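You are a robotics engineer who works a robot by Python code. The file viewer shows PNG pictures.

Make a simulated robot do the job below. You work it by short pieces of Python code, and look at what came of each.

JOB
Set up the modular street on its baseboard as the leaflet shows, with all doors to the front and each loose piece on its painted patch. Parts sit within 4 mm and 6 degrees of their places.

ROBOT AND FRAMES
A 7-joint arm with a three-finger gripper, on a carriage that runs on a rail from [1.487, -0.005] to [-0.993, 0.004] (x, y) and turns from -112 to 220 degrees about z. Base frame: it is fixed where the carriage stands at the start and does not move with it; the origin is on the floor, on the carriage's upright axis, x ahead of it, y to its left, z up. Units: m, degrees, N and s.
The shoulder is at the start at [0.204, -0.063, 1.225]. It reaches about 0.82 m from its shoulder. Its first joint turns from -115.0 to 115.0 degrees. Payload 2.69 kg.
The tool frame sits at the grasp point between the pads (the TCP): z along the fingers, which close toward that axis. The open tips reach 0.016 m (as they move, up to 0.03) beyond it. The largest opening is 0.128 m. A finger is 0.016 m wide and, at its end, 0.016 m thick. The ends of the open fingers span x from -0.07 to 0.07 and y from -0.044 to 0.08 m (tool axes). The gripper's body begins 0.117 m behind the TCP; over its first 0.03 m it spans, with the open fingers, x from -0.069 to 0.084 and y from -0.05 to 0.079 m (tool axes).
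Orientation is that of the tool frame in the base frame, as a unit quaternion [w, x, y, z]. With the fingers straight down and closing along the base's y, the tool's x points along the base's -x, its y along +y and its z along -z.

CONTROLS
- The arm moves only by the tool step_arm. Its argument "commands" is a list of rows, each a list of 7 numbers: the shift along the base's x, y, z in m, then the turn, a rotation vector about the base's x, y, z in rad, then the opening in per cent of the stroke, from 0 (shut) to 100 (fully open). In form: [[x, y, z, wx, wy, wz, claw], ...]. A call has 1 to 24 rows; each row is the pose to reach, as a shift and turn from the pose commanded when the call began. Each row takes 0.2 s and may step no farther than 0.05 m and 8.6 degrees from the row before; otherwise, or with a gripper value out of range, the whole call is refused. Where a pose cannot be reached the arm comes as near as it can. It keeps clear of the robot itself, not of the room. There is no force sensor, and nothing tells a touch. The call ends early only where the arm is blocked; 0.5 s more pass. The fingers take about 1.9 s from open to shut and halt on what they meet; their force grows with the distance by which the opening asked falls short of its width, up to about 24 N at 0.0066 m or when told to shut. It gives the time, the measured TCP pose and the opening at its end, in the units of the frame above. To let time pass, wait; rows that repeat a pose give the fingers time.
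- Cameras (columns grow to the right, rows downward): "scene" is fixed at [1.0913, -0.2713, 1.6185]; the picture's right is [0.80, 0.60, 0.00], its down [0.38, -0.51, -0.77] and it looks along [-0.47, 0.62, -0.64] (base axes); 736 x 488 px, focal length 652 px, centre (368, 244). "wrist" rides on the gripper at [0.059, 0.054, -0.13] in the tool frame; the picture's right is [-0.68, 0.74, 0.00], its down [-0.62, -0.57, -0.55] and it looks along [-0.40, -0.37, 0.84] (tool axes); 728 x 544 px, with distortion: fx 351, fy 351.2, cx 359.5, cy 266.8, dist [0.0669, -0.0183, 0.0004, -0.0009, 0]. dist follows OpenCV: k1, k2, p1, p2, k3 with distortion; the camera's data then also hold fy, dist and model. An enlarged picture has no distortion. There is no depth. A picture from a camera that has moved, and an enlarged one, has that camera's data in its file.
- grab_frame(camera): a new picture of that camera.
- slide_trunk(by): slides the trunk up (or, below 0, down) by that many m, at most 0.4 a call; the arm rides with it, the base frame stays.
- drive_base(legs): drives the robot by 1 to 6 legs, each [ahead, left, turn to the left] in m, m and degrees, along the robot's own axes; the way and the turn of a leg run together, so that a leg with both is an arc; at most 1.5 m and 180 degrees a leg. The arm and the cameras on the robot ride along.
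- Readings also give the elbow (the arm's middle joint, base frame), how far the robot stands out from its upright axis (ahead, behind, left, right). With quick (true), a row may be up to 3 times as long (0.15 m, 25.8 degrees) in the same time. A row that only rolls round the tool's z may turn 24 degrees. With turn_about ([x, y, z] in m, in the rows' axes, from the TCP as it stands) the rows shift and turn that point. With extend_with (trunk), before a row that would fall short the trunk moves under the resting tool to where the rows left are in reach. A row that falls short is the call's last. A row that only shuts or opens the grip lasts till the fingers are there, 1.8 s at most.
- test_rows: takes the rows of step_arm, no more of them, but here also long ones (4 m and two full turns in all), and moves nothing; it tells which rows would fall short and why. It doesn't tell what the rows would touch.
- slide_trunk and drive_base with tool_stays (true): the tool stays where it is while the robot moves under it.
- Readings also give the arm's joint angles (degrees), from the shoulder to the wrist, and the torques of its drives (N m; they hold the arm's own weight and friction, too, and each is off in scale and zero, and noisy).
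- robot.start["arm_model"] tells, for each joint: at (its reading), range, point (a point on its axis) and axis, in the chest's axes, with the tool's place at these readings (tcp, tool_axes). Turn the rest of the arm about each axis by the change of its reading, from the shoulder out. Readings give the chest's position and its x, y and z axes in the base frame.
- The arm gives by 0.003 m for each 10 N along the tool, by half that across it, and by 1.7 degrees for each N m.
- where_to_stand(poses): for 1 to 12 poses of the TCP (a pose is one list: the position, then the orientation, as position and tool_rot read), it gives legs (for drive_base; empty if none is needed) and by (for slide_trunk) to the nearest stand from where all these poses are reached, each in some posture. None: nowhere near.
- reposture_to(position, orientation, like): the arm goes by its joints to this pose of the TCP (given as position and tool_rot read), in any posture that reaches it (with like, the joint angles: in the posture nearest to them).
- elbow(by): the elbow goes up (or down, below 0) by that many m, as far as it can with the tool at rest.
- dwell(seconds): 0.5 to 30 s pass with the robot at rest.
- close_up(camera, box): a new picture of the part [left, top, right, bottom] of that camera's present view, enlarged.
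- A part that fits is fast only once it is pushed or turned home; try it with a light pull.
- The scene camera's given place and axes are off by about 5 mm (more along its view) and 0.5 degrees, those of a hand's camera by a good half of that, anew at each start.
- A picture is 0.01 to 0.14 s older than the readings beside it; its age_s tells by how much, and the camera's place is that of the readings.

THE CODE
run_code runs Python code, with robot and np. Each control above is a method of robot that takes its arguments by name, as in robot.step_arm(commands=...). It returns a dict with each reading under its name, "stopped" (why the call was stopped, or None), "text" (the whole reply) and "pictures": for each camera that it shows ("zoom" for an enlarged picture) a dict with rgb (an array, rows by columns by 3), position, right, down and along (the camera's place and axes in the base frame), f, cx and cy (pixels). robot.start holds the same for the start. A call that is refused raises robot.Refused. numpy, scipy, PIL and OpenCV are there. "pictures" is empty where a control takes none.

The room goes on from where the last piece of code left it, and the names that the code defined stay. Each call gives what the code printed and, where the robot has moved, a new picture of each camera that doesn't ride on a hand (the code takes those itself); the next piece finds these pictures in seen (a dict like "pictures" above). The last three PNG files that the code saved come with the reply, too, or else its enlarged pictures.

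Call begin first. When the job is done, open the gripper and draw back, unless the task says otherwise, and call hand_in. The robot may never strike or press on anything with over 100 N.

Request:
begin()

```text
The code runs in /workdir/runs/start0.
t: 0.0
position: [0.5812, -0.0722, 1.1304]
tool_rot: [0.001, 0.0, 1.0, 0.0]
finger_gap: 0.1281
joint angles: [23.7, -22.5, 25.6, 92.3, -20.3, 73.1, -21.6]
joint torques: [0.19, -0.17, -13.04, -5.47, 0.16, 0.0, -0.06]
elbow: [0.3583, -0.0634, 1.4873]
trunk travel left (down, up): [-0.862, 0.128]
robot x, y, heading: [0.0043, -0.0023, -0.1]
stands out: [1.697, 1.204, 0.264, 0.218]
chest position: [-0.0, -0.0005, 1.2452]
chest axes: [[1.0, 0.0, 0.0], [0.0, 1.0, 0.0], [0.0, 0.0, 1.0]]
at 0 s; pictures: scene
```

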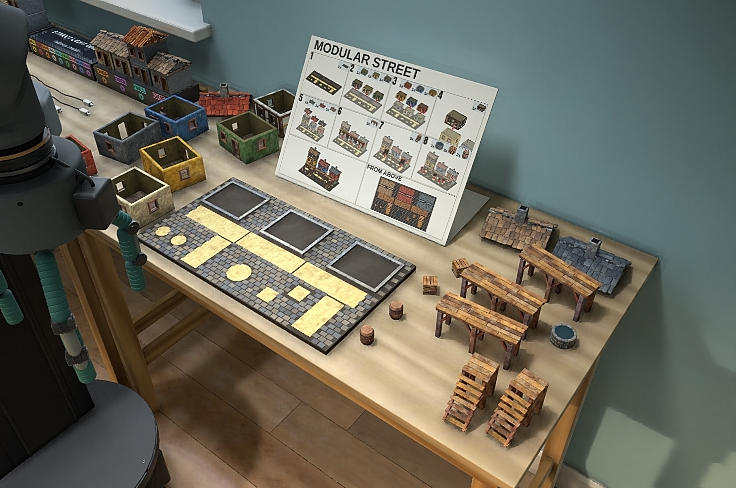

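```python
import json
print({k:v for k,v in robot.start.items() if k not in('pictures','text')})
print(robot.start['text'])
p=robot.start['pictures']['scene']; print({k:v for k,v in p.items() if k!='rgb'})
r=robot.close_up(camera='scene',box=[270,30,510,250])
print(r['text'])
print({k:(v if k!='rgb' else v.shape) for k,v in r['pictures']['zoom'].items()})
```

```text
{'stopped': None, 't': 0.0, 'position': [0.5812, -0.0722, 1.1304], 'tool_rot': [0.001, 0.0, 1.0, 0.0], 'finger_gap': 0.1281, 'joint angles': [23.7, -22.5, 25.6, 92.3, -20.3, 73.1, -21.6], 'joint torques': [0.19, -0.17, -13.04, -5.47, 0.16, 0.0, -0.06], 'elbow': [0.3583, -0.0634, 1.4873], 'trunk travel left (down, up)': [-0.862, 0.128], 'robot x, y, heading': [0.0043, -0.0023, -0.1], 'stands out': [1.697, 1.204, 0.264, 0.218], 'chest position': [-0.0, -0.0005, 1.2452], 'chest axes': [[1.0, 0.0, 0.0], [0.0, 1.0, 0.0], [0.0, 0.0, 1.0]], 'arm_model': {'at': [23.75, -22.51, 25.64, 92.28, -20.34, 73.08, -21.58], 'range': [[-112.0, 112.0], [-135.0, 135.0], [-18.0, 155.0], [2.0, 147.0], [-164.0, 164.0], [-164.0, 164.0], [-172.0, 172.0]], 'point': [[0.06, 0.0, -0.1], [0.2037, -0.0632, -0.02], [0.2037, -0.0632, 0.0], [0.3596, -0.0666, 0.2437], [0.442, -0.0684, 0.2398], [0.582, -0.0714, 0.1656], [0.582, -0.0714, 0.0956]], 'axis': [[0.0, 0.0, -1.0], [0.0, 0.0, -1.0], [0.0217, 0.9998, 0.0], [0.0217, 0.9998, 0.0], [0.8834, -0.0191, -0.4683], [0.3185, 0.8052, -0.5001], [0.0001, 0.0, -1.0]], 'slides': [False, False, False, False, False, False, False], 'tcp': [0.582, -0.0714, -0.1144], 'tool_axes': [[-1.0, 0.0, -0.0001], [0.0, 1.0, 0.0], [0.0001, 0.0, -1.0]]}}
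t: 0.0
position: [0.5812, -0.0722, 1.1304]
tool_rot: [0.001, 0.0, 1.0, 0.0]
finger_gap: 0.1281
joint angles: [23.7, -22.5, 25.6, 92.3, -20.3, 73.1, -21.6]
joint torques: [0.19, -0.17, -13.04, -5.47, 0.16, 0.0, -0.06]
elbow: [0.3583, -0.0634, 1.4873]
trunk travel left (down, up): [-0.862, 0.128]
robot x, y, heading: [0.0043, -0.0023, -0.1]
stands out: [1.697, 1.204, 0.264, 0.218]
chest position: [-0.0, -0.0005, 1.2452]
chest axes: [[1.0, 0.0, 0.0], [0.0, 1.0, 0.0], [0.0, 0.0, 1.0]]
{'position': array([ 1.0913, -0.2713,  1.6185]), 'right': array([0.7979, 0.6028, 0.    ]), 'down': array([ 0.3829, -0.5068, -0.7724]), 'along': array([-0.4656,  0.6163, -0.6352]), 'f': 652.0, 'cx': 368.0, 'cy': 244.0, 'age_s': 0.069}
2.22 times; it has an f, cx and cy of its own
{'position': array([ 1.0913, -0.2713,  1.6185]), 'right': array([0.7979, 0.6028, 0.    ]), 'down': array([ 0.3829, -0.5068, -0.7724]), 'along': array([-0.4656,  0.6163, -0.6352]), 'f': 1446.2, 'cx': 319.2, 'cy': 474.7, 'age_s': 0.069, 'rgb': (488, 736, 3)}
at 0 s; pictures: 002_zoom.png
```

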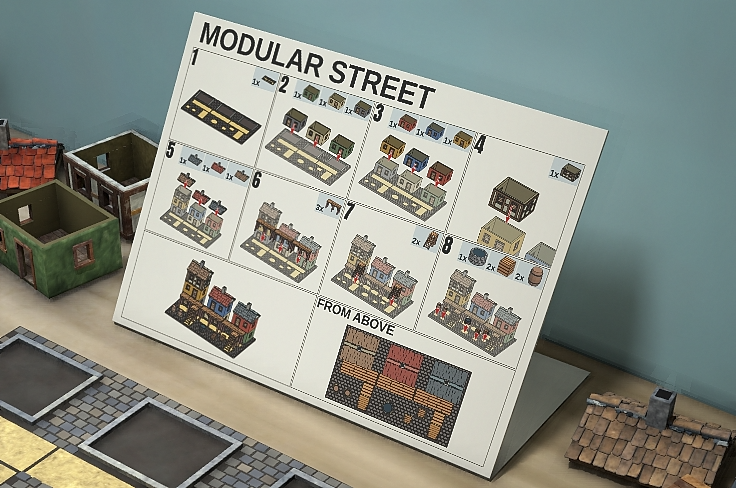

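```python
from PIL import Image
import cv2
def save(rgb,name,scale=1):
    im=Image.fromarray(np.asarray(rgb).astype(np.uint8))
    if scale!=1: im=im.resize((int(im.width*scale),int(im.height*scale)),Image.LANCZOS)
    im.save(name)
def zoom(cam,box,name=None,scale=1):
    r=robot.close_up(camera=cam,box=box)
    p=r['pictures']['zoom']
    if name: save(p['rgb'],name,scale)
    return p
zoom('scene',[335,55,445,130],'a.png',1.6)
zoom('scene',[400,75,500,190],'b.png',1.6)
zoom('scene',[280,90,400,195],'c.png',1.6)
```

```text
at 0 s; pictures: a.png, b.png, c.png
```

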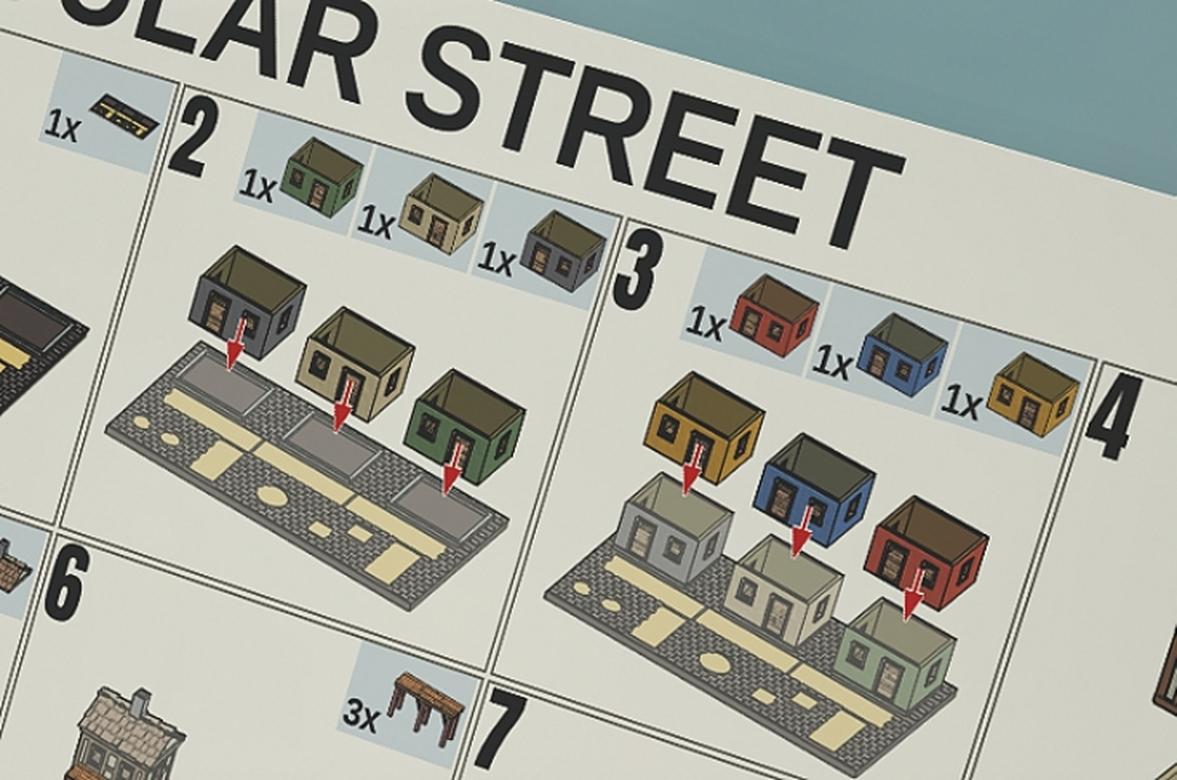

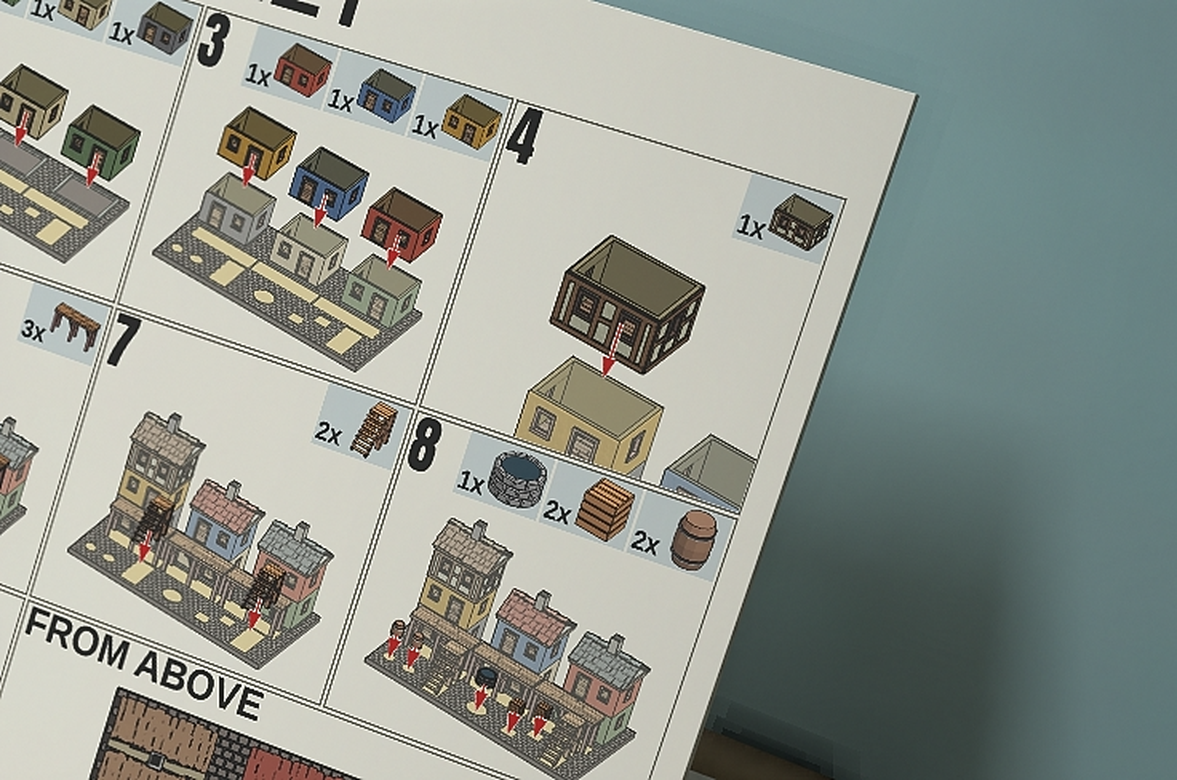

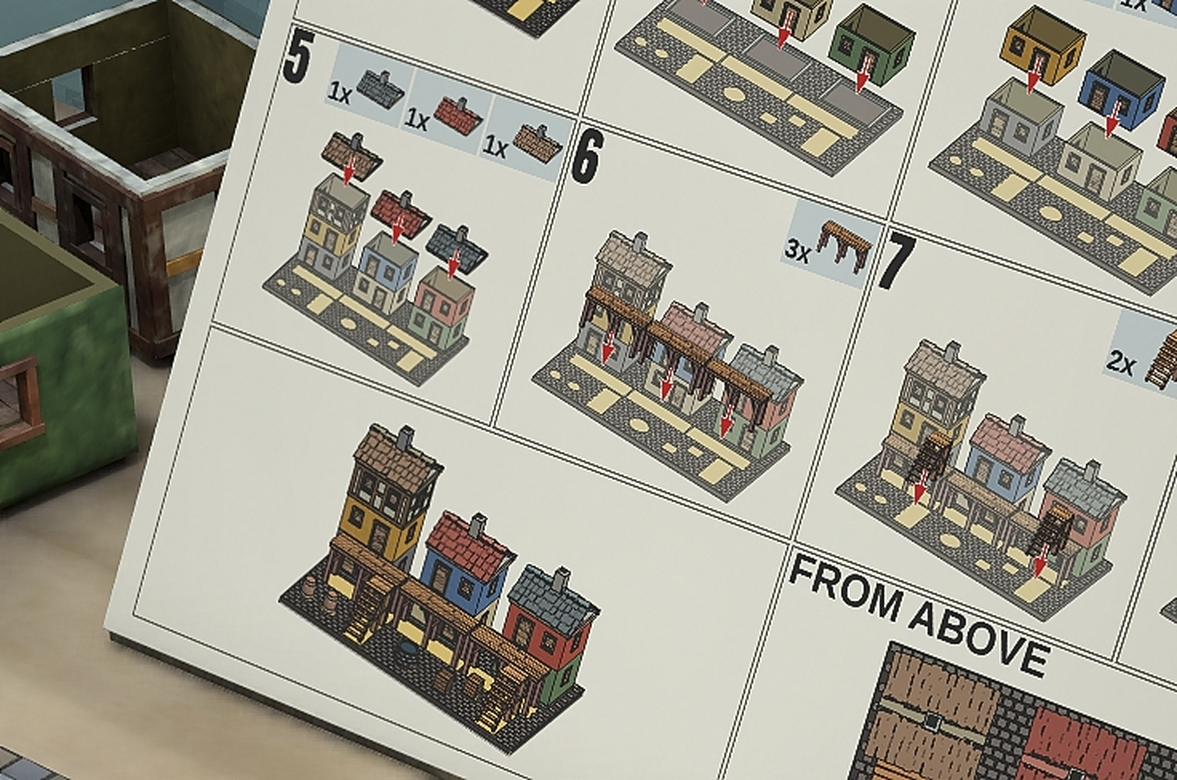

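```python
zoom('scene',[355,160,455,240],'a.png',1.6)
zoom('scene',[50,70,300,240],'b.png',1.6)
zoom('scene',[400,190,660,460],'c.png',1.6)
```

```text
at 0 s; pictures: a.png, b.png, c.png
```

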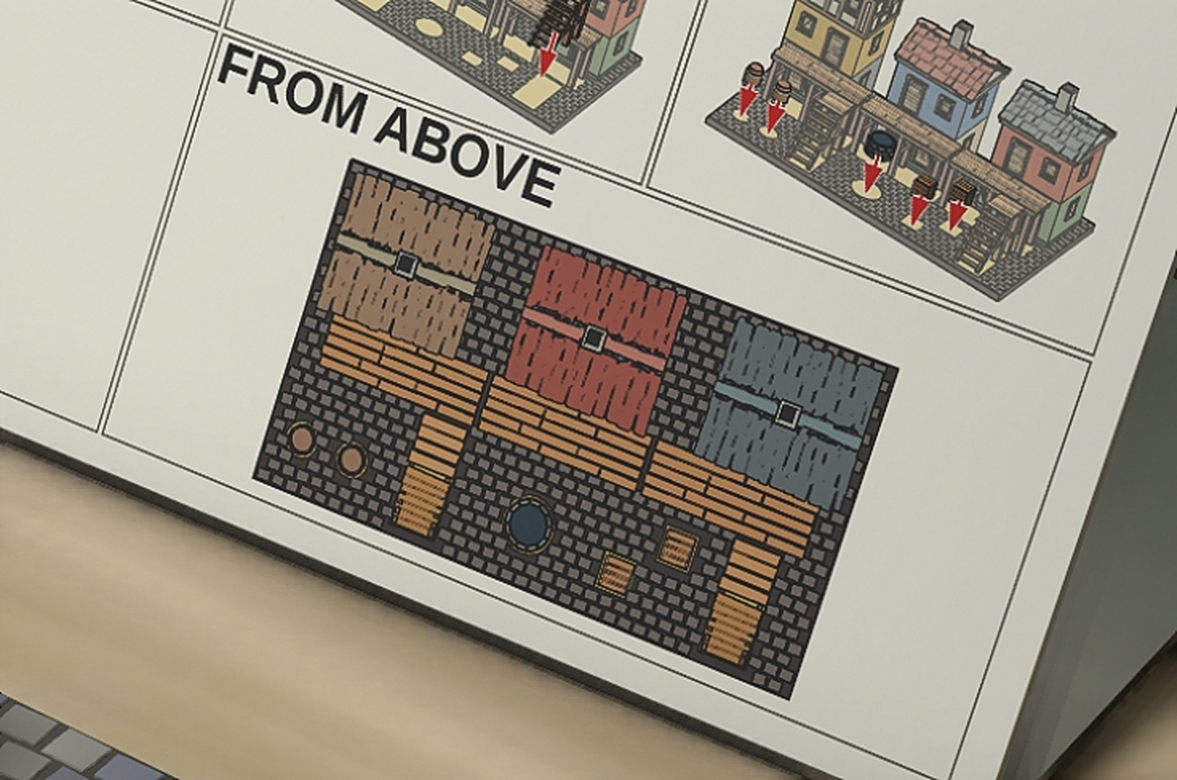

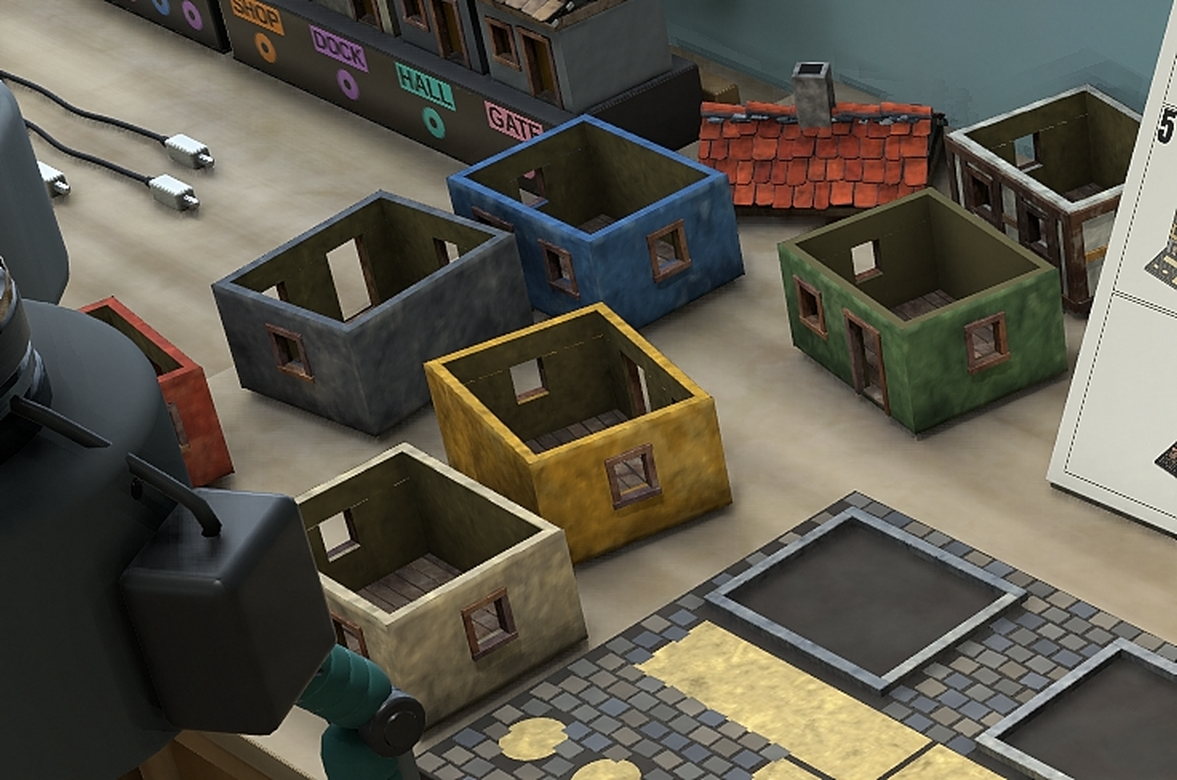

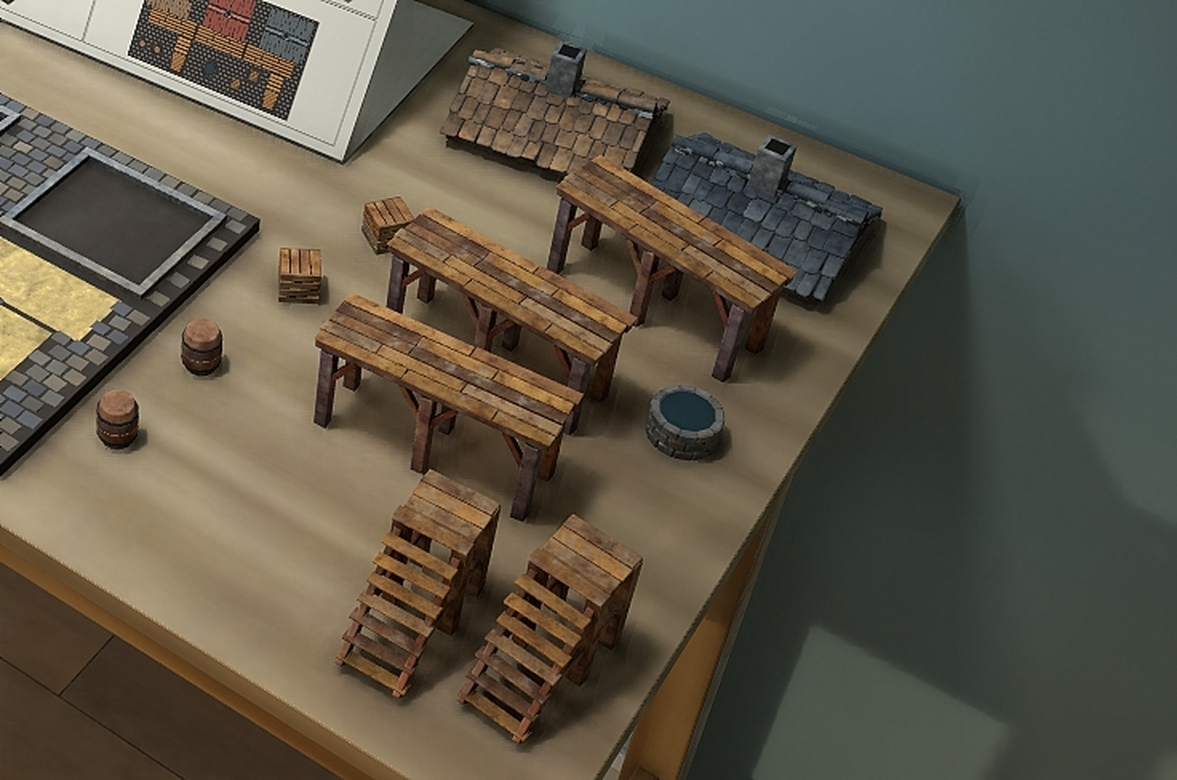

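```python
zoom('scene',[125,165,425,365],'a.png',1.6)
r=robot.grab_frame(camera='wrist'); p=r['pictures']['wrist']; save(p['rgb'],'b.png',1.5)
print({k:v for k,v in p.items() if k!='rgb'})
```

```text
{'position': array([ 0.5235, -0.0158,  1.2621]), 'right': array([ 6.761e-01,  7.367e-01, -3.000e-04]), 'down': array([ 0.6169, -0.5658,  0.5471]), 'along': array([ 0.4029, -0.3702, -0.8371]), 'f': 351.0, 'cx': 359.5, 'cy': 266.8, 'fy': 351.2, 'dist': array([ 0.0669, -0.0183,  0.0004, -0.0009,  0.    ]), 'model': 'radial', 'age_s': 0.091}
at 0 s; pictures: a.png, b.png
```

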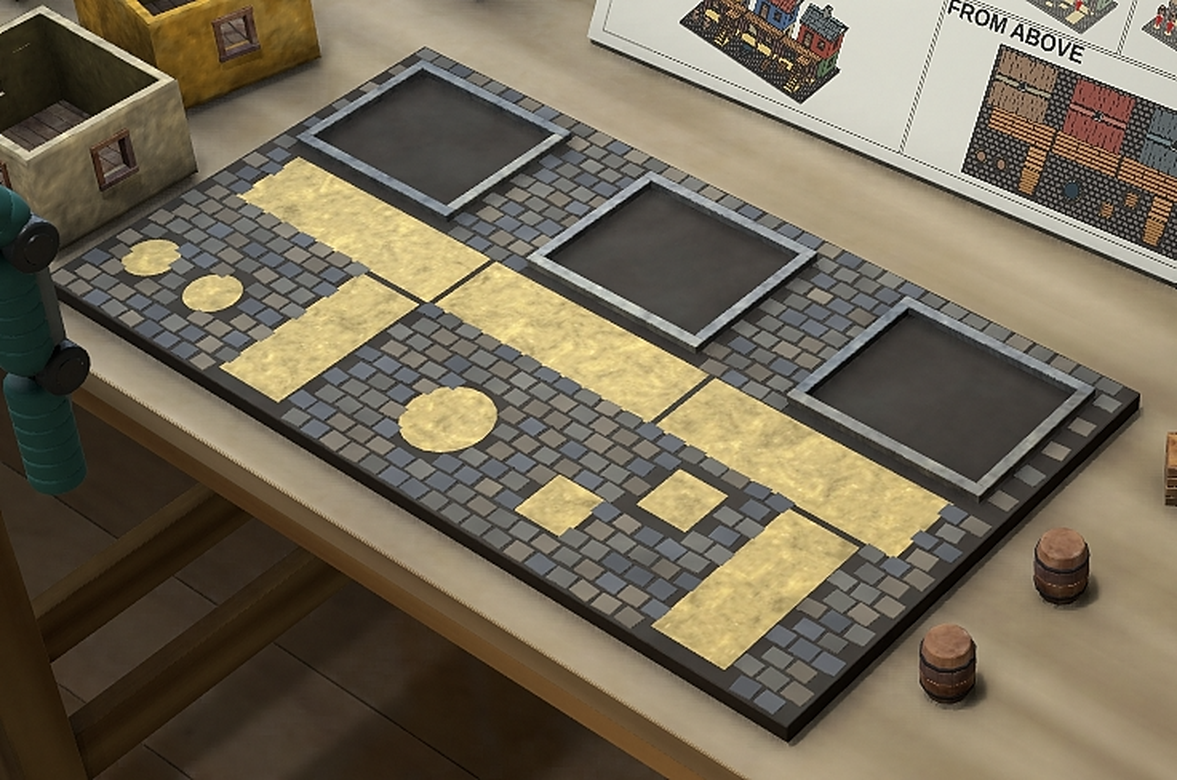

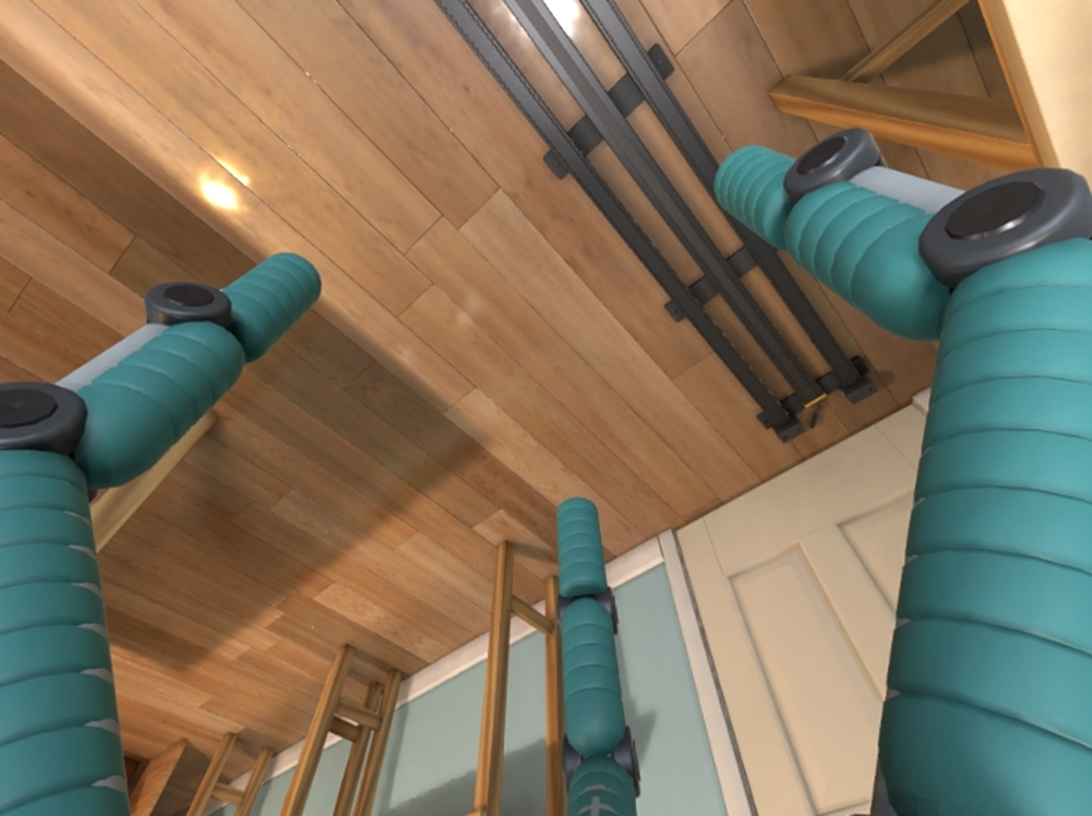

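```python
from scipy.spatial.transform import Rotation as Rot
np.set_printoptions(precision=4,suppress=True,linewidth=150)
def ray(p,u,v):
    if 'dist' in p and p.get('dist') is not None:
        K=np.array([[p['f'],0,p['cx']],[0,p.get('fy',p['f']),p['cy']],[0,0,1.]])
        xy=cv2.undistortPoints(np.array([[[u,v]]],float),K,np.array(p['dist'],float))[0,0]
    else: xy=((u-p['cx'])/p['f'],(v-p['cy'])/p['f'])
    d=np.array(p['along'])+xy[0]*np.array(p['right'])+xy[1]*np.array(p['down'])
    return np.array(p['position'],float),d/np.linalg.norm(d)
def onz(p,u,v,z):
    o,d=ray(p,u,v); return o+d*(z-o[2])/d[2]
def proj(p,X):
    X=np.atleast_2d(np.array(X,float))-np.array(p['position'])
    c=np.stack([X@np.array(p['right']),X@np.array(p['down']),X@np.array(p['along'])],1)
    x=c[:,0]/c[:,2];y=c[:,1]/c[:,2]
    if 'dist' in p and p.get('dist') is not None:
        k1,k2,p1,p2,k3=p['dist'];r2=x*x+y*y;rad=1+k1*r2+k2*r2*r2+k3*r2**3
        x,y=x*rad+2*p1*x*y+p2*(r2+2*x*x),y*rad+p1*(r2+2*y*y)+2*p2*x*y
    return np.stack([p['cx']+p['f']*x,p['cy']+p.get('fy',p['f'])*y],1)
def tri(obs):
    A=np.zeros((3,3));b=np.zeros(3)
    rs=[ray(*o) for o in obs]
    for o,d in rs:
        M=np.eye(3)-np.outer(d,d);A+=M;b+=M@o
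    X=np.linalg.solve(A,b)
    return X,[np.linalg.norm((np.eye(3)-np.outer(d,d))@(X-o)) for o,d in rs]
S0=robot.start['pictures']['scene']
for z in (0.72,0.8,0.9):
    print(z)
    for n,uv in dict(FR=(327,353),BR=(416,266),BL=(233,178),FL=(137,234),tblBR=(658,257),leafR=(445,245),leafL=(276,175),stair=(500,440),red=(85,170),tim=(275,130)).items():
        print(n,onz(S0,*uv,z))
```

```text
0.72
FR [0.5602 0.309  0.72  ]
BR [0.556  0.6032 0.72  ]
BL [0.0112 0.6043 0.72  ]
FL [0.0042 0.3204 0.72  ]
tblBR [0.949  0.9362 0.72  ]
leafR [0.5678 0.6983 0.72  ]
leafL [0.0869 0.6782 0.72  ]
stair [0.8956 0.3357 0.72  ]
red [-0.3124  0.4051  0.72  ]
tim [-0.0699  0.8406  0.72  ]
0.8
FR [0.6075 0.2574 0.8   ]
BR [0.6037 0.5253 0.8   ]
BL [0.1074 0.5263 0.8   ]
FL [0.101  0.2677 0.8   ]
tblBR [0.9616 0.8286 0.8   ]
leafR [0.6144 0.6119 0.8   ]
leafL [0.1763 0.5937 0.8   ]
stair [0.913  0.2817 0.8   ]
red [-0.1874  0.3449  0.8   ]
tim [0.0335 0.7416 0.8   ]
0.9
FR [0.6666 0.1928 0.9   ]
BR [0.6633 0.428  0.9   ]
BL [0.2276 0.4289 0.9   ]
FL [0.222  0.2019 0.9   ]
tblBR [0.9775 0.6943 0.9   ]
leafR [0.6727 0.504  0.9   ]
leafL [0.2881 0.488  0.9   ]
stair [0.9348 0.2141 0.9   ]
red [-0.0312  0.2696  0.9   ]
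tim [0.1628 0.6178 0.9   ]
at 0 s; pictures: none, as the robot has not moved
```

```python
ST=dict(robot.start); GRIP=[100.]
R0=Rot.from_quat([0,1,0,0])
def q2R(q): return Rot.from_quat([q[1],q[2],q[3],q[0]])
def R2q(R): q=R.as_quat(); return [float(q[3]),float(q[0]),float(q[1]),float(q[2])]
def upd(r):
    for k,v in r.items():
        if k not in('pictures',): ST[k]=v
    return r
def pos(): return np.array(ST['position'],float)
def rot(): return q2R(ST['tool_rot'])
def ori(yaw,tilt=0,az=0):
    # yaw about z; then fingers lean by tilt so that they point toward azimuth az
    R=Rot.from_euler('z',yaw,degrees=True)*R0
    if tilt:
        a=np.radians(az); R=Rot.from_rotvec(np.radians(tilt)*np.array([np.sin(a),-np.cos(a),0]))*R
    return R
def yawof(R=None):
    R=rot() if R is None else R
    y=R.apply([0,1,0]); return np.degrees(np.arctan2(-y[0],y[1]))
def status():
    z=rot().apply([0,0,1])
    print('t',ST['t'],'pos',pos(),'yaw %.1f'%yawof(),'z',z,'gap',ST['finger_gap'],'q',ST['joint angles'],'elb',ST['elbow'],'base',ST['robot x, y, heading'],'stop',ST['stopped'])
def mkrows(dp,dw,g,step=0.04,astep=7.):
    n=int(max(1,np.ceil(np.linalg.norm(dp)/step),np.ceil(np.degrees(np.linalg.norm(dw))/astep)))
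    return n
def rel(dp,dw=(0,0,0),g=None,step=0.04,astep=7.,hold=0,**kw):
    dp=np.array(dp,float);dw=np.array(dw,float)
    if g is not None: GRIP[0]=float(g)
    n=mkrows(dp,dw,g,step,astep)
    done=0
    while done<n:
        m=min(24-hold,n-done)
        rows=[list(dp*(i+1)/n)+list(dw*(i+1)/n)+[GRIP[0]] for i in range(m)]
        done+=m
        if done>=n: rows+= [rows[-1]]*hold
        r=upd(robot.step_arm(commands=[[float(x) for x in row] for row in rows],**kw))
        if r['stopped']:
            print('STOPPED',r['stopped']); return False
    return True
def delta(p,R,via=0):
    dp=np.array(p,float)-pos()
    dw=(R*rot().inv()).as_rotvec() if R is not None else np.zeros(3)
    return dp,dw
def go(p,R=None,g=None,step=0.04,astep=7.,fix=1,**kw):
    dp,dw=delta(p,R)
    ok=rel(dp,dw,g,step,astep,**kw)
    for i in range(fix):
        if not ok: break
        dp,dw=delta(p,R)
        if np.linalg.norm(dp)>0.0006 or np.degrees(np.linalg.norm(dw))>0.3:
            if np.linalg.norm(dp)>0.008: print('FAR OFF',dp); return False
            ok=rel(dp,dw)
    return ok
def test(p,R=None):
    dp,dw=delta(p,R)
    r=robot.test_rows(commands=[[float(x) for x in list(dp)+list(dw)+[GRIP[0]]]])
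    print(r['text']); return r
PICS=[]
def wrist(name=None,scale=1.5):
    r=robot.grab_frame(camera='wrist'); p=dict(r['pictures']['wrist']); p['tcp']=pos(); p['R']=rot(); PICS.append(p)
    if name: save(p['rgb'],name,scale)
    return p
test([0.42,0.2,1.15],ori(120))
print(robot.where_to_stand(poses=[[0.35,0.4,0.85]+R2q(ori(90)),[0.1,0.72,0.85]+R2q(ori(90))])['text'])
```

```text
every row is in reach
legs: [[0.0, 0.0, 90.0]]
by: -0.1
at 0 s; pictures: scene
```

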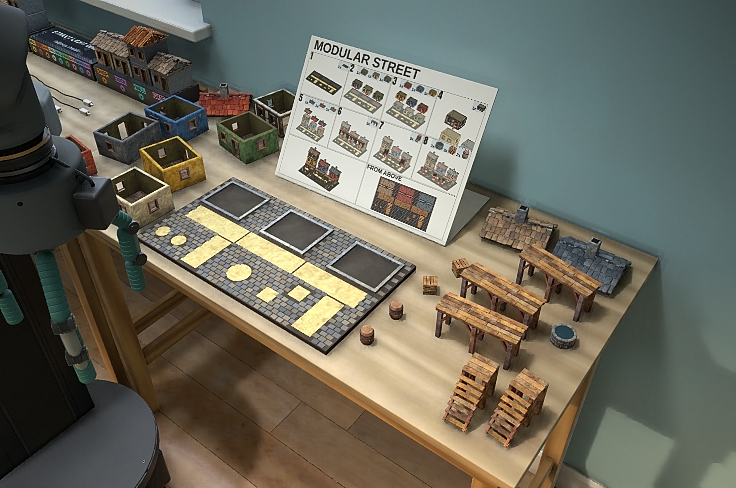

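```python
go([0.42,0.2,1.15],ori(120)); status()
w=wrist('a.png')
```

```text
t 4.7 pos [0.4207 0.199  1.1492] yaw 119.7 z [-0.001  -0.0017 -1.    ] gap 0.1281 q [8.6, -56.1, 10.4, 111.2, -19.0, 68.6, -90.9] elb [0.2746, 0.0416, 1.5219] base [0.0043, -0.0023, -0.1] stop None
at 5 s; pictures: scene, a.png
```

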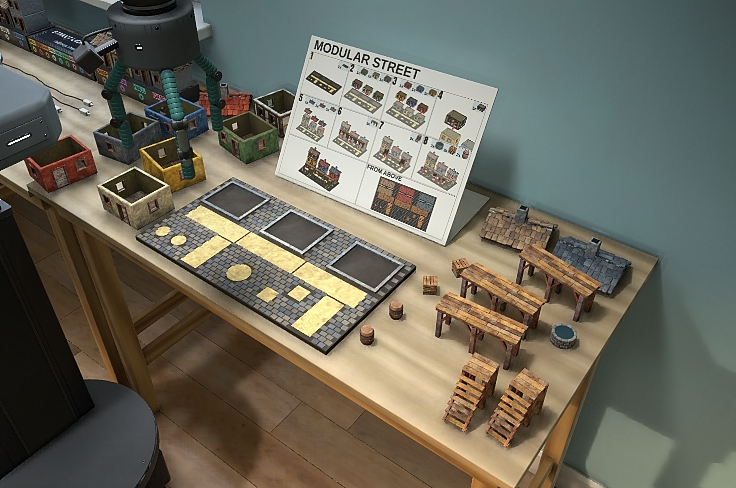

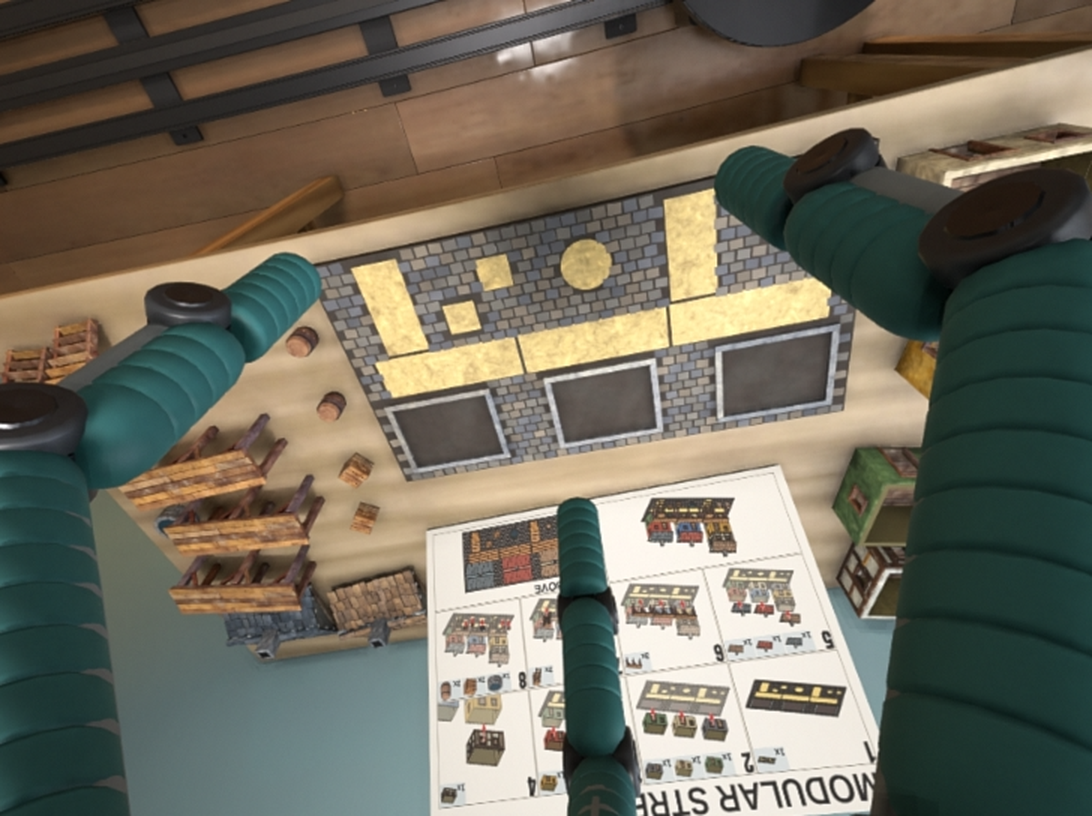

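```python
print(tri([(S0,416,266),(w,406/1.5,479/1.5)]))
print(tri([(S0,233,178),(w,843/1.5,411/1.5)]))
print(tri([(S0,238.5,272),(w,586/1.5,264/1.5)]))
print(tri([(S0,445,245),(w,427/1.5,530/1.5)]))
print(tri([(S0,276,175),(w,779/1.5,466/1.5)]))
print('leaf top',tri([(S0,312,36),(w,890/1.5,790/1.5)]))
```

```text
(array([0.6326, 0.4714, 0.8454]), [np.float64(0.007031738679923503), np.float64(0.007031738679923388)])
(array([0.1893, 0.4582, 0.8674]), [np.float64(0.001844372166548069), np.float64(0.0018443721665477022)])
(array([0.3975, 0.269 , 0.8555]), [np.float64(0.001608739248960227), np.float64(0.0016087392489600853)])
(array([0.6399, 0.5584, 0.8393]), [np.float64(0.007582333147259066), np.float64(0.007582333147259345)])
(array([0.2396, 0.5302, 0.8542]), [np.float64(0.004346084047501897), np.float64(0.004346084047502216)])
leaf top (array([0.2356, 0.6761, 1.0949]), [np.float64(0.01539395043014646), np.float64(0.015393950430146163)])
at 5 s; pictures: none, as the robot has not moved
```

```python
def camtool(p):
    Ri=p['R'].inv(); 
    return Ri.apply(p['position']-p['tcp']),Ri.apply([p['right'],p['down'],p['along']])
print(camtool(w))
CAL=[w]
for P,y in [([0.40,0.30,1.05],120),([0.36,0.32,1.03],75),([0.36,0.36,1.03],30),([0.36,0.38,1.05],-15),([0.40,0.40,1.03],-60)]:
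    ok=go(P,ori(y),fix=0); status()
    if not ok: break
    CAL.append(wrist()); print(camtool(CAL[-1])[0])
save(CAL[2]['rgb'],'a.png');save(CAL[-1]['rgb'],'b.png')
```

```text
(array([ 0.06  ,  0.0562, -0.1309]), array([[-0.6775,  0.7355,  0.002 ],
       [-0.6163, -0.5662, -0.5474],
       [-0.4016, -0.3721,  0.8368]]))
t 5.9 pos [0.3995 0.3013 1.0503] yaw 120.2 z [ 0.0007 -0.0027 -1.    ] gap 0.1281 q [-0.5, -58.0, 28.9, 109.2, -12.9, 48.9, -74.3] elb [0.3065, 0.1443, 1.4785] base [0.0043, -0.0023, -0.1] stop None
[ 0.0605  0.0544 -0.1298]
t 7.7 pos [0.3607 0.3191 1.0304] yaw 74.6 z [ 0.0032  0.0024 -1.    ] gap 0.1281 q [-4.5, -60.5, 29.6, 114.4, -11.0, 41.6, -20.3] elb [0.2887, 0.168, 1.4793] base [0.0043, -0.0023, -0.1] stop None
[ 0.0603  0.056  -0.1304]
t 9.5 pos [0.3604 0.3614 1.0291] yaw 30.0 z [ 0.003  -0.0033 -1.    ] gap 0.1281 q [-11.6, -54.7, 32.9, 107.6, -12.4, 46.1, 24.4] elb [0.2899, 0.1994, 1.4666] base [0.0043, -0.0023, -0.1] stop None
[ 0.0605  0.0551 -0.1311]
t 11.3 pos [0.3597 0.3788 1.0501] yaw -14.9 z [ 0.0005  0.004  -1.    ] gap 0.1281 q [-13.7, -53.1, 31.6, 103.5, -13.7, 51.9, 68.1] elb [0.2834, 0.2029, 1.471] base [0.0043, -0.0023, -0.1] stop None
[ 0.0608  0.0533 -0.1314]
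t 13.2 pos [0.3997 0.4    1.0292] yaw -59.7 z [-0.0027 -0.0007 -1.    ] gap 0.1281 q [-17.9, -43.6, 38.9, 95.0, -14.0, 53.9, 106.9] elb [0.3075, 0.2312, 1.4469] base [0.0043, -0.0023, -0.1] stop None
[ 0.0594  0.0537 -0.1308]
at 13 s; pictures: scene, a.png, b.png
```

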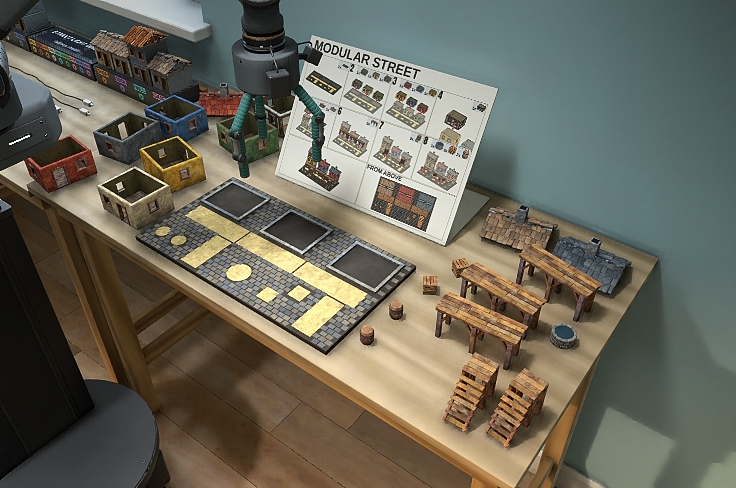

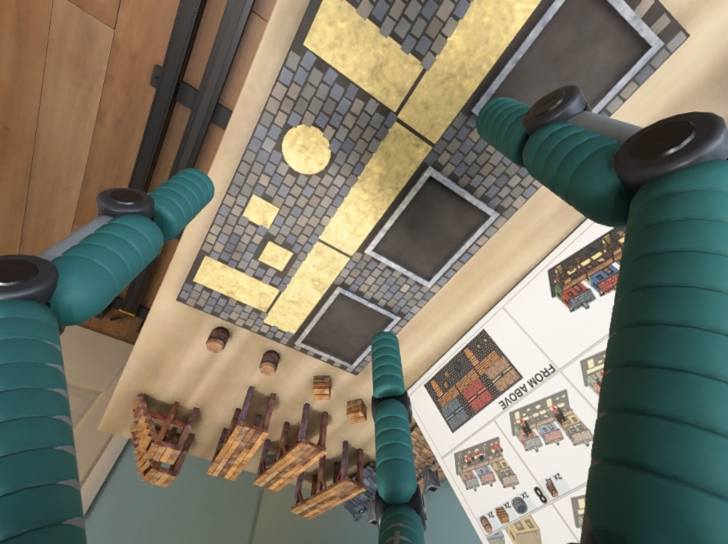

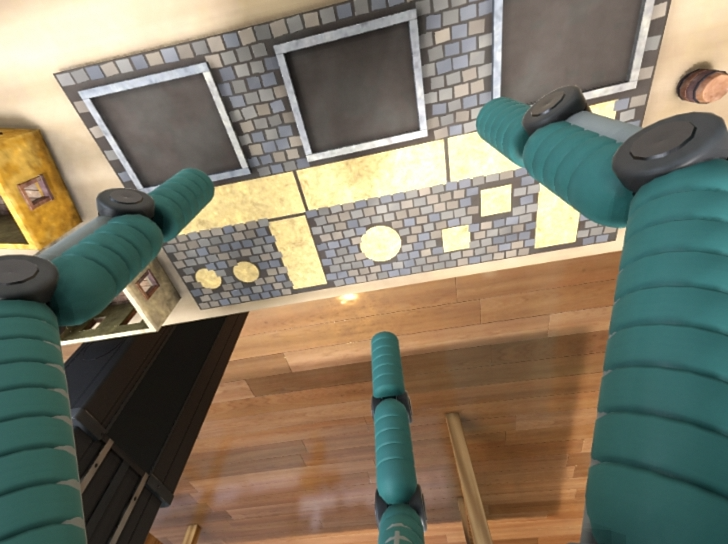

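```python
for P,y in [([0.42,0.40,1.0],-100),([0.46,0.36,1.0],-20),([0.45,0.33,1.0],60),([0.45,0.30,1.0],140),([0.42,0.31,1.02],190),([0.33,0.30,1.02],150)]:
    ok=go(P,ori(y),fix=0); status()
    if not ok: break
    CAL.append(wrist()); print(camtool(CAL[-1])[0])
def ortho(p,x0,x1,y0,y1,z,res=0.0005):
    xs=np.arange(x0,x1,res); ys=np.arange(y1,y0,-res)
    X,Y=np.meshgrid(xs,ys); P=np.stack([X.ravel(),Y.ravel(),np.full(X.size,z)],1)
    uv=proj(p,P).astype(np.float32).reshape(X.shape+(2,))
    c=(P-np.array(p['position'])); dep=c@np.array(p['along']); 
    bad=(dep/np.linalg.norm(c,axis=1)<0.55).reshape(X.shape); uv[bad]=-100
    return cv2.remap(np.asarray(p['rgb']).astype(np.uint8),uv[...,0],uv[...,1],cv2.INTER_CUBIC)
O=[ortho(p,0.15,0.68,0.18,0.50,0.857,0.001) for p in CAL]
save(np.vstack([np.hstack(O[i:i+3]) for i in range(0,12,3)]),'a.png')
```

```text
t 14.8 pos [0.4208 0.3999 1.0003] yaw -100.4 z [-0.0018 -0.0041 -1.    ] gap 0.1281 q [-20.0, -38.4, 43.7, 93.5, -13.2, 50.2, 145.7] elb [0.3245, 0.2459, 1.4245] base [0.0043, -0.0023, -0.1] stop None
[ 0.0579  0.0537 -0.1305]
t 17.6 pos [0.4592 0.3594 1.0003] yaw -19.8 z [ 0.001   0.0059 -1.    ] gap 0.1281 q [-11.4, -41.7, 43.9, 93.2, -12.7, 49.6, 59.7] elb [0.3487, 0.209, 1.4275] base [0.0043, -0.0023, -0.1] stop None
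[ 0.0596  0.0552 -0.1311]
t 20.3 pos [0.4501 0.3311 1.0001] yaw 60.3 z [ 0.0037 -0.0025 -1.    ] gap 0.1281 q [-4.9, -48.8, 41.6, 98.5, -12.4, 46.5, -18.5] elb [0.3453, 0.1871, 1.4349] base [0.0043, -0.0023, -0.1] stop None
[ 0.0606  0.0548 -0.1307]
t 23.1 pos [0.4499 0.2988 1.0008] yaw 140.3 z [-0.0012  0.0026 -1.    ] gap 0.1281 q [1.5, -53.9, 39.9, 102.3, -11.3, 43.8, -99.2] elb [0.3451, 0.1612, 1.4442] base [0.0043, -0.0023, -0.1] stop None
[ 0.0592  0.0538 -0.1316]
t 25.0 pos [0.4192 0.3104 1.0195] yaw -170.5 z [ 0.0081 -0.0013 -1.    ] gap 0.1281 q [1.0, -58.5, 35.8, 104.6, -12.7, 45.8, -143.3] elb [0.323, 0.161, 1.4594] base [0.0043, -0.0023, -0.1] stop None
[ 0.059   0.0532 -0.1315]
t 26.7 pos [0.3295 0.2995 1.0211] yaw 149.9 z [-0.0014  0.0025 -1.    ] gap 0.1281 q [4.4, -74.3, 30.5, 116.8, -9.8, 38.0, -89.6] elb [0.2773, 0.1515, 1.4778] base [0.0043, -0.0023, -0.1] stop None
[ 0.0592  0.054  -0.13  ]
at 27 s; pictures: scene, a.png
```

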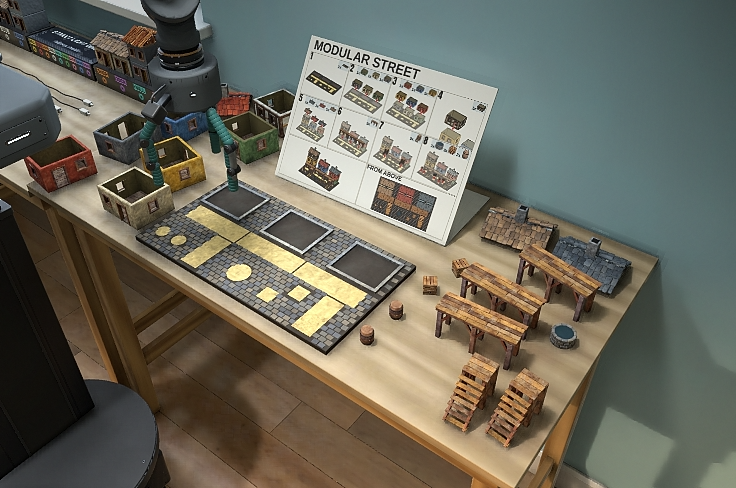

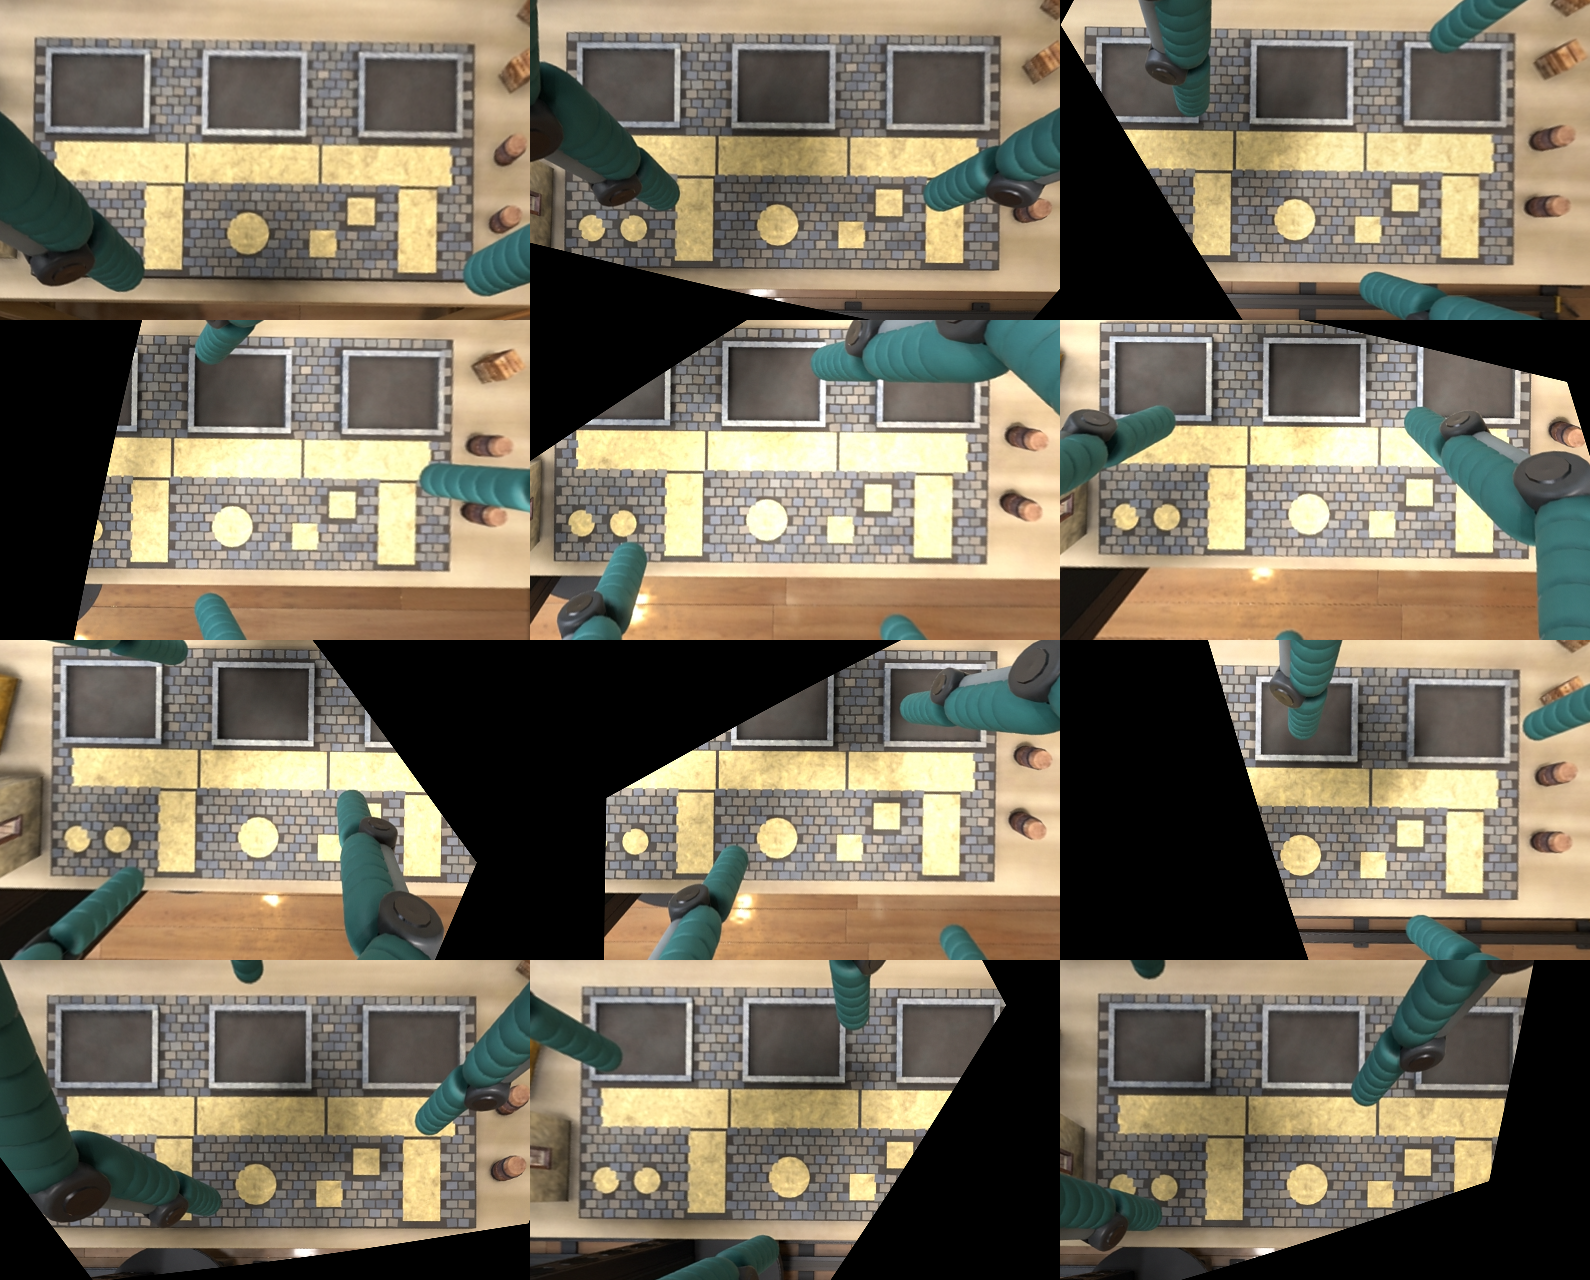

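```python
from scipy.optimize import least_squares
sift=cv2.SIFT_create(nfeatures=4000,contrastThreshold=0.02)
def feats(p,z,box=(0.15,0.68,0.18,0.50),res=0.0005):
    o=ortho(p,*box,z,res); g=cv2.cvtColor(o,cv2.COLOR_RGB2GRAY)
    hsv=cv2.cvtColor(o,cv2.COLOR_RGB2HSV)
    m=((hsv[...,0]>75)&(hsv[...,0]<100)&(hsv[...,1]>90))|(g==0)
    m=cv2.dilate(m.astype(np.uint8),np.ones((21,21)))==0
    k,d=sift.detectAndCompute(g,m.astype(np.uint8))
    xy=np.array([[box[0]+kk.pt[0]*res,box[3]-kk.pt[1]*res] for kk in k])
    uv=proj(p,np.c_[xy,np.full(len(xy),z)])
    return xy,uv,d
F=[feats(p,0.85) for p in CAL]
bf=cv2.BFMatcher()
def match(a,b,maxd=0.04):
    ms=bf.knnMatch(a[2],b[2],k=2)
    g=[(m.queryIdx,m.trainIdx) for m,n in ms if m.distance<0.75*n.distance and np.linalg.norm(a[0][m.queryIdx]-b[0][m.trainIdx])<maxd]
    if len(g)<12: return np.zeros((0,2),int)
    g=np.array(g)
    H,inl=cv2.findHomography(a[0][g[:,0]]*1000,b[0][g[:,1]]*1000,cv2.RANSAC,0.7)
    return g[inl.ravel()>0] if H is not None else np.zeros((0,2),int)
M={}
for i in range(len(CAL)):
    for j in range(i+1,len(CAL)):
        g=match(F[i],F[j])
        if len(g)>=15: M[i,j]=g
print({k:len(v) for k,v in M.items()})
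def corr(p,x):
    # x: shift (camera axes) and small turn (camera axes)
    C=np.array([p['right'],p['down'],p['along']],float).T
    U,_,Vt=np.linalg.svd(C);C=U@Vt
    q=dict(p); q['position']=np.array(p['position'])+C@x[:3]
    C2=C@Rot.from_rotvec(x[3:6]).as_matrix(); q['right'],q['down'],q['along']=C2.T
    return q
def norm_xy(p,uv):
    uv=np.array(uv,float).reshape(-1,2)
    if p.get('dist') is not None:
        K=np.array([[p['f'],0,p['cx']],[0,p.get('fy',p['f']),p['cy']],[0,0,1.]])
        return cv2.undistortPoints(uv.reshape(-1,1,2),K,np.array(p['dist'],float)).reshape(-1,2)
    return (uv-[p['cx'],p['cy']])/p['f']
def back(p,xy,z):
    d=np.array(p['along'])+xy[:,:1]*np.array(p['right'])+xy[:,1:]*np.array(p['down'])
    return np.array(p['position'])+d*((z-p['position'][2])/d[:,2])[:,None]
NX=[norm_xy(p,f[1]) for p,f in zip(CAL,F)]
def res(x):
    Q=[corr(p,x) for p in CAL]; out=[]
    for (i,j),g in M.items():
        out.append((back(Q[i],NX[i][g[:,0]],x[6])-back(Q[j],NX[j][g[:,1]],x[6]))[:,:2].ravel()*1000)
    return np.concatenate(out)
s=least_squares(res,np.r_[np.zeros(6),0.845],loss='soft_l1',f_scale=0.5,x_scale=0.001)
print(s.x[:3]*1000,np.degrees(s.x[3:6]),s.x[6],np.std(res(s.x)))
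```

```text
{(0, 1): 360, (0, 2): 300, (0, 3): 210, (0, 4): 204, (0, 5): 196, (0, 6): 169, (0, 7): 219, (0, 8): 154, (0, 9): 306, (0, 10): 227, (0, 11): 271, (1, 2): 488, (1, 3): 308, (1, 4): 224, (1, 5): 251, (1, 6): 263, (1, 7): 360, (1, 8): 349, (1, 9): 506, (1, 10): 473, (1, 11): 567, (2, 3): 505, (2, 4): 327, (2, 5): 257, (2, 6): 273, (2, 7): 394, (2, 8): 315, (2, 9): 278, (2, 10): 221, (2, 11): 375, (3, 4): 444, (3, 5): 365, (3, 6): 280, (3, 7): 311, (3, 8): 226, (3, 9): 181, (3, 10): 147, (3, 11): 253, (4, 5): 458, (4, 6): 334, (4, 7): 325, (4, 8): 188, (4, 9): 162, (4, 10): 197, (4, 11): 241, (5, 6): 479, (5, 7): 327, (5, 8): 165, (5, 9): 179, (5, 10): 267, (5, 11): 280, (6, 7): 249, (6, 8): 91, (6, 9): 213, (6, 10): 366, (6, 11): 312, (7, 8): 346, (7, 9): 232, (7, 10): 306, (7, 11): 299, (8, 9): 260, (8, 10): 193, (8, 11): 224, (9, 10): 368, (9, 11): 360, (10, 11): 436}
[  1.0556 -31.7107  47.9918] [-1.0012  0.1826 -0.4435] 0.7755150859712834 1.0834942754261265
at 27 s; pictures: none, as the robot has not moved
```

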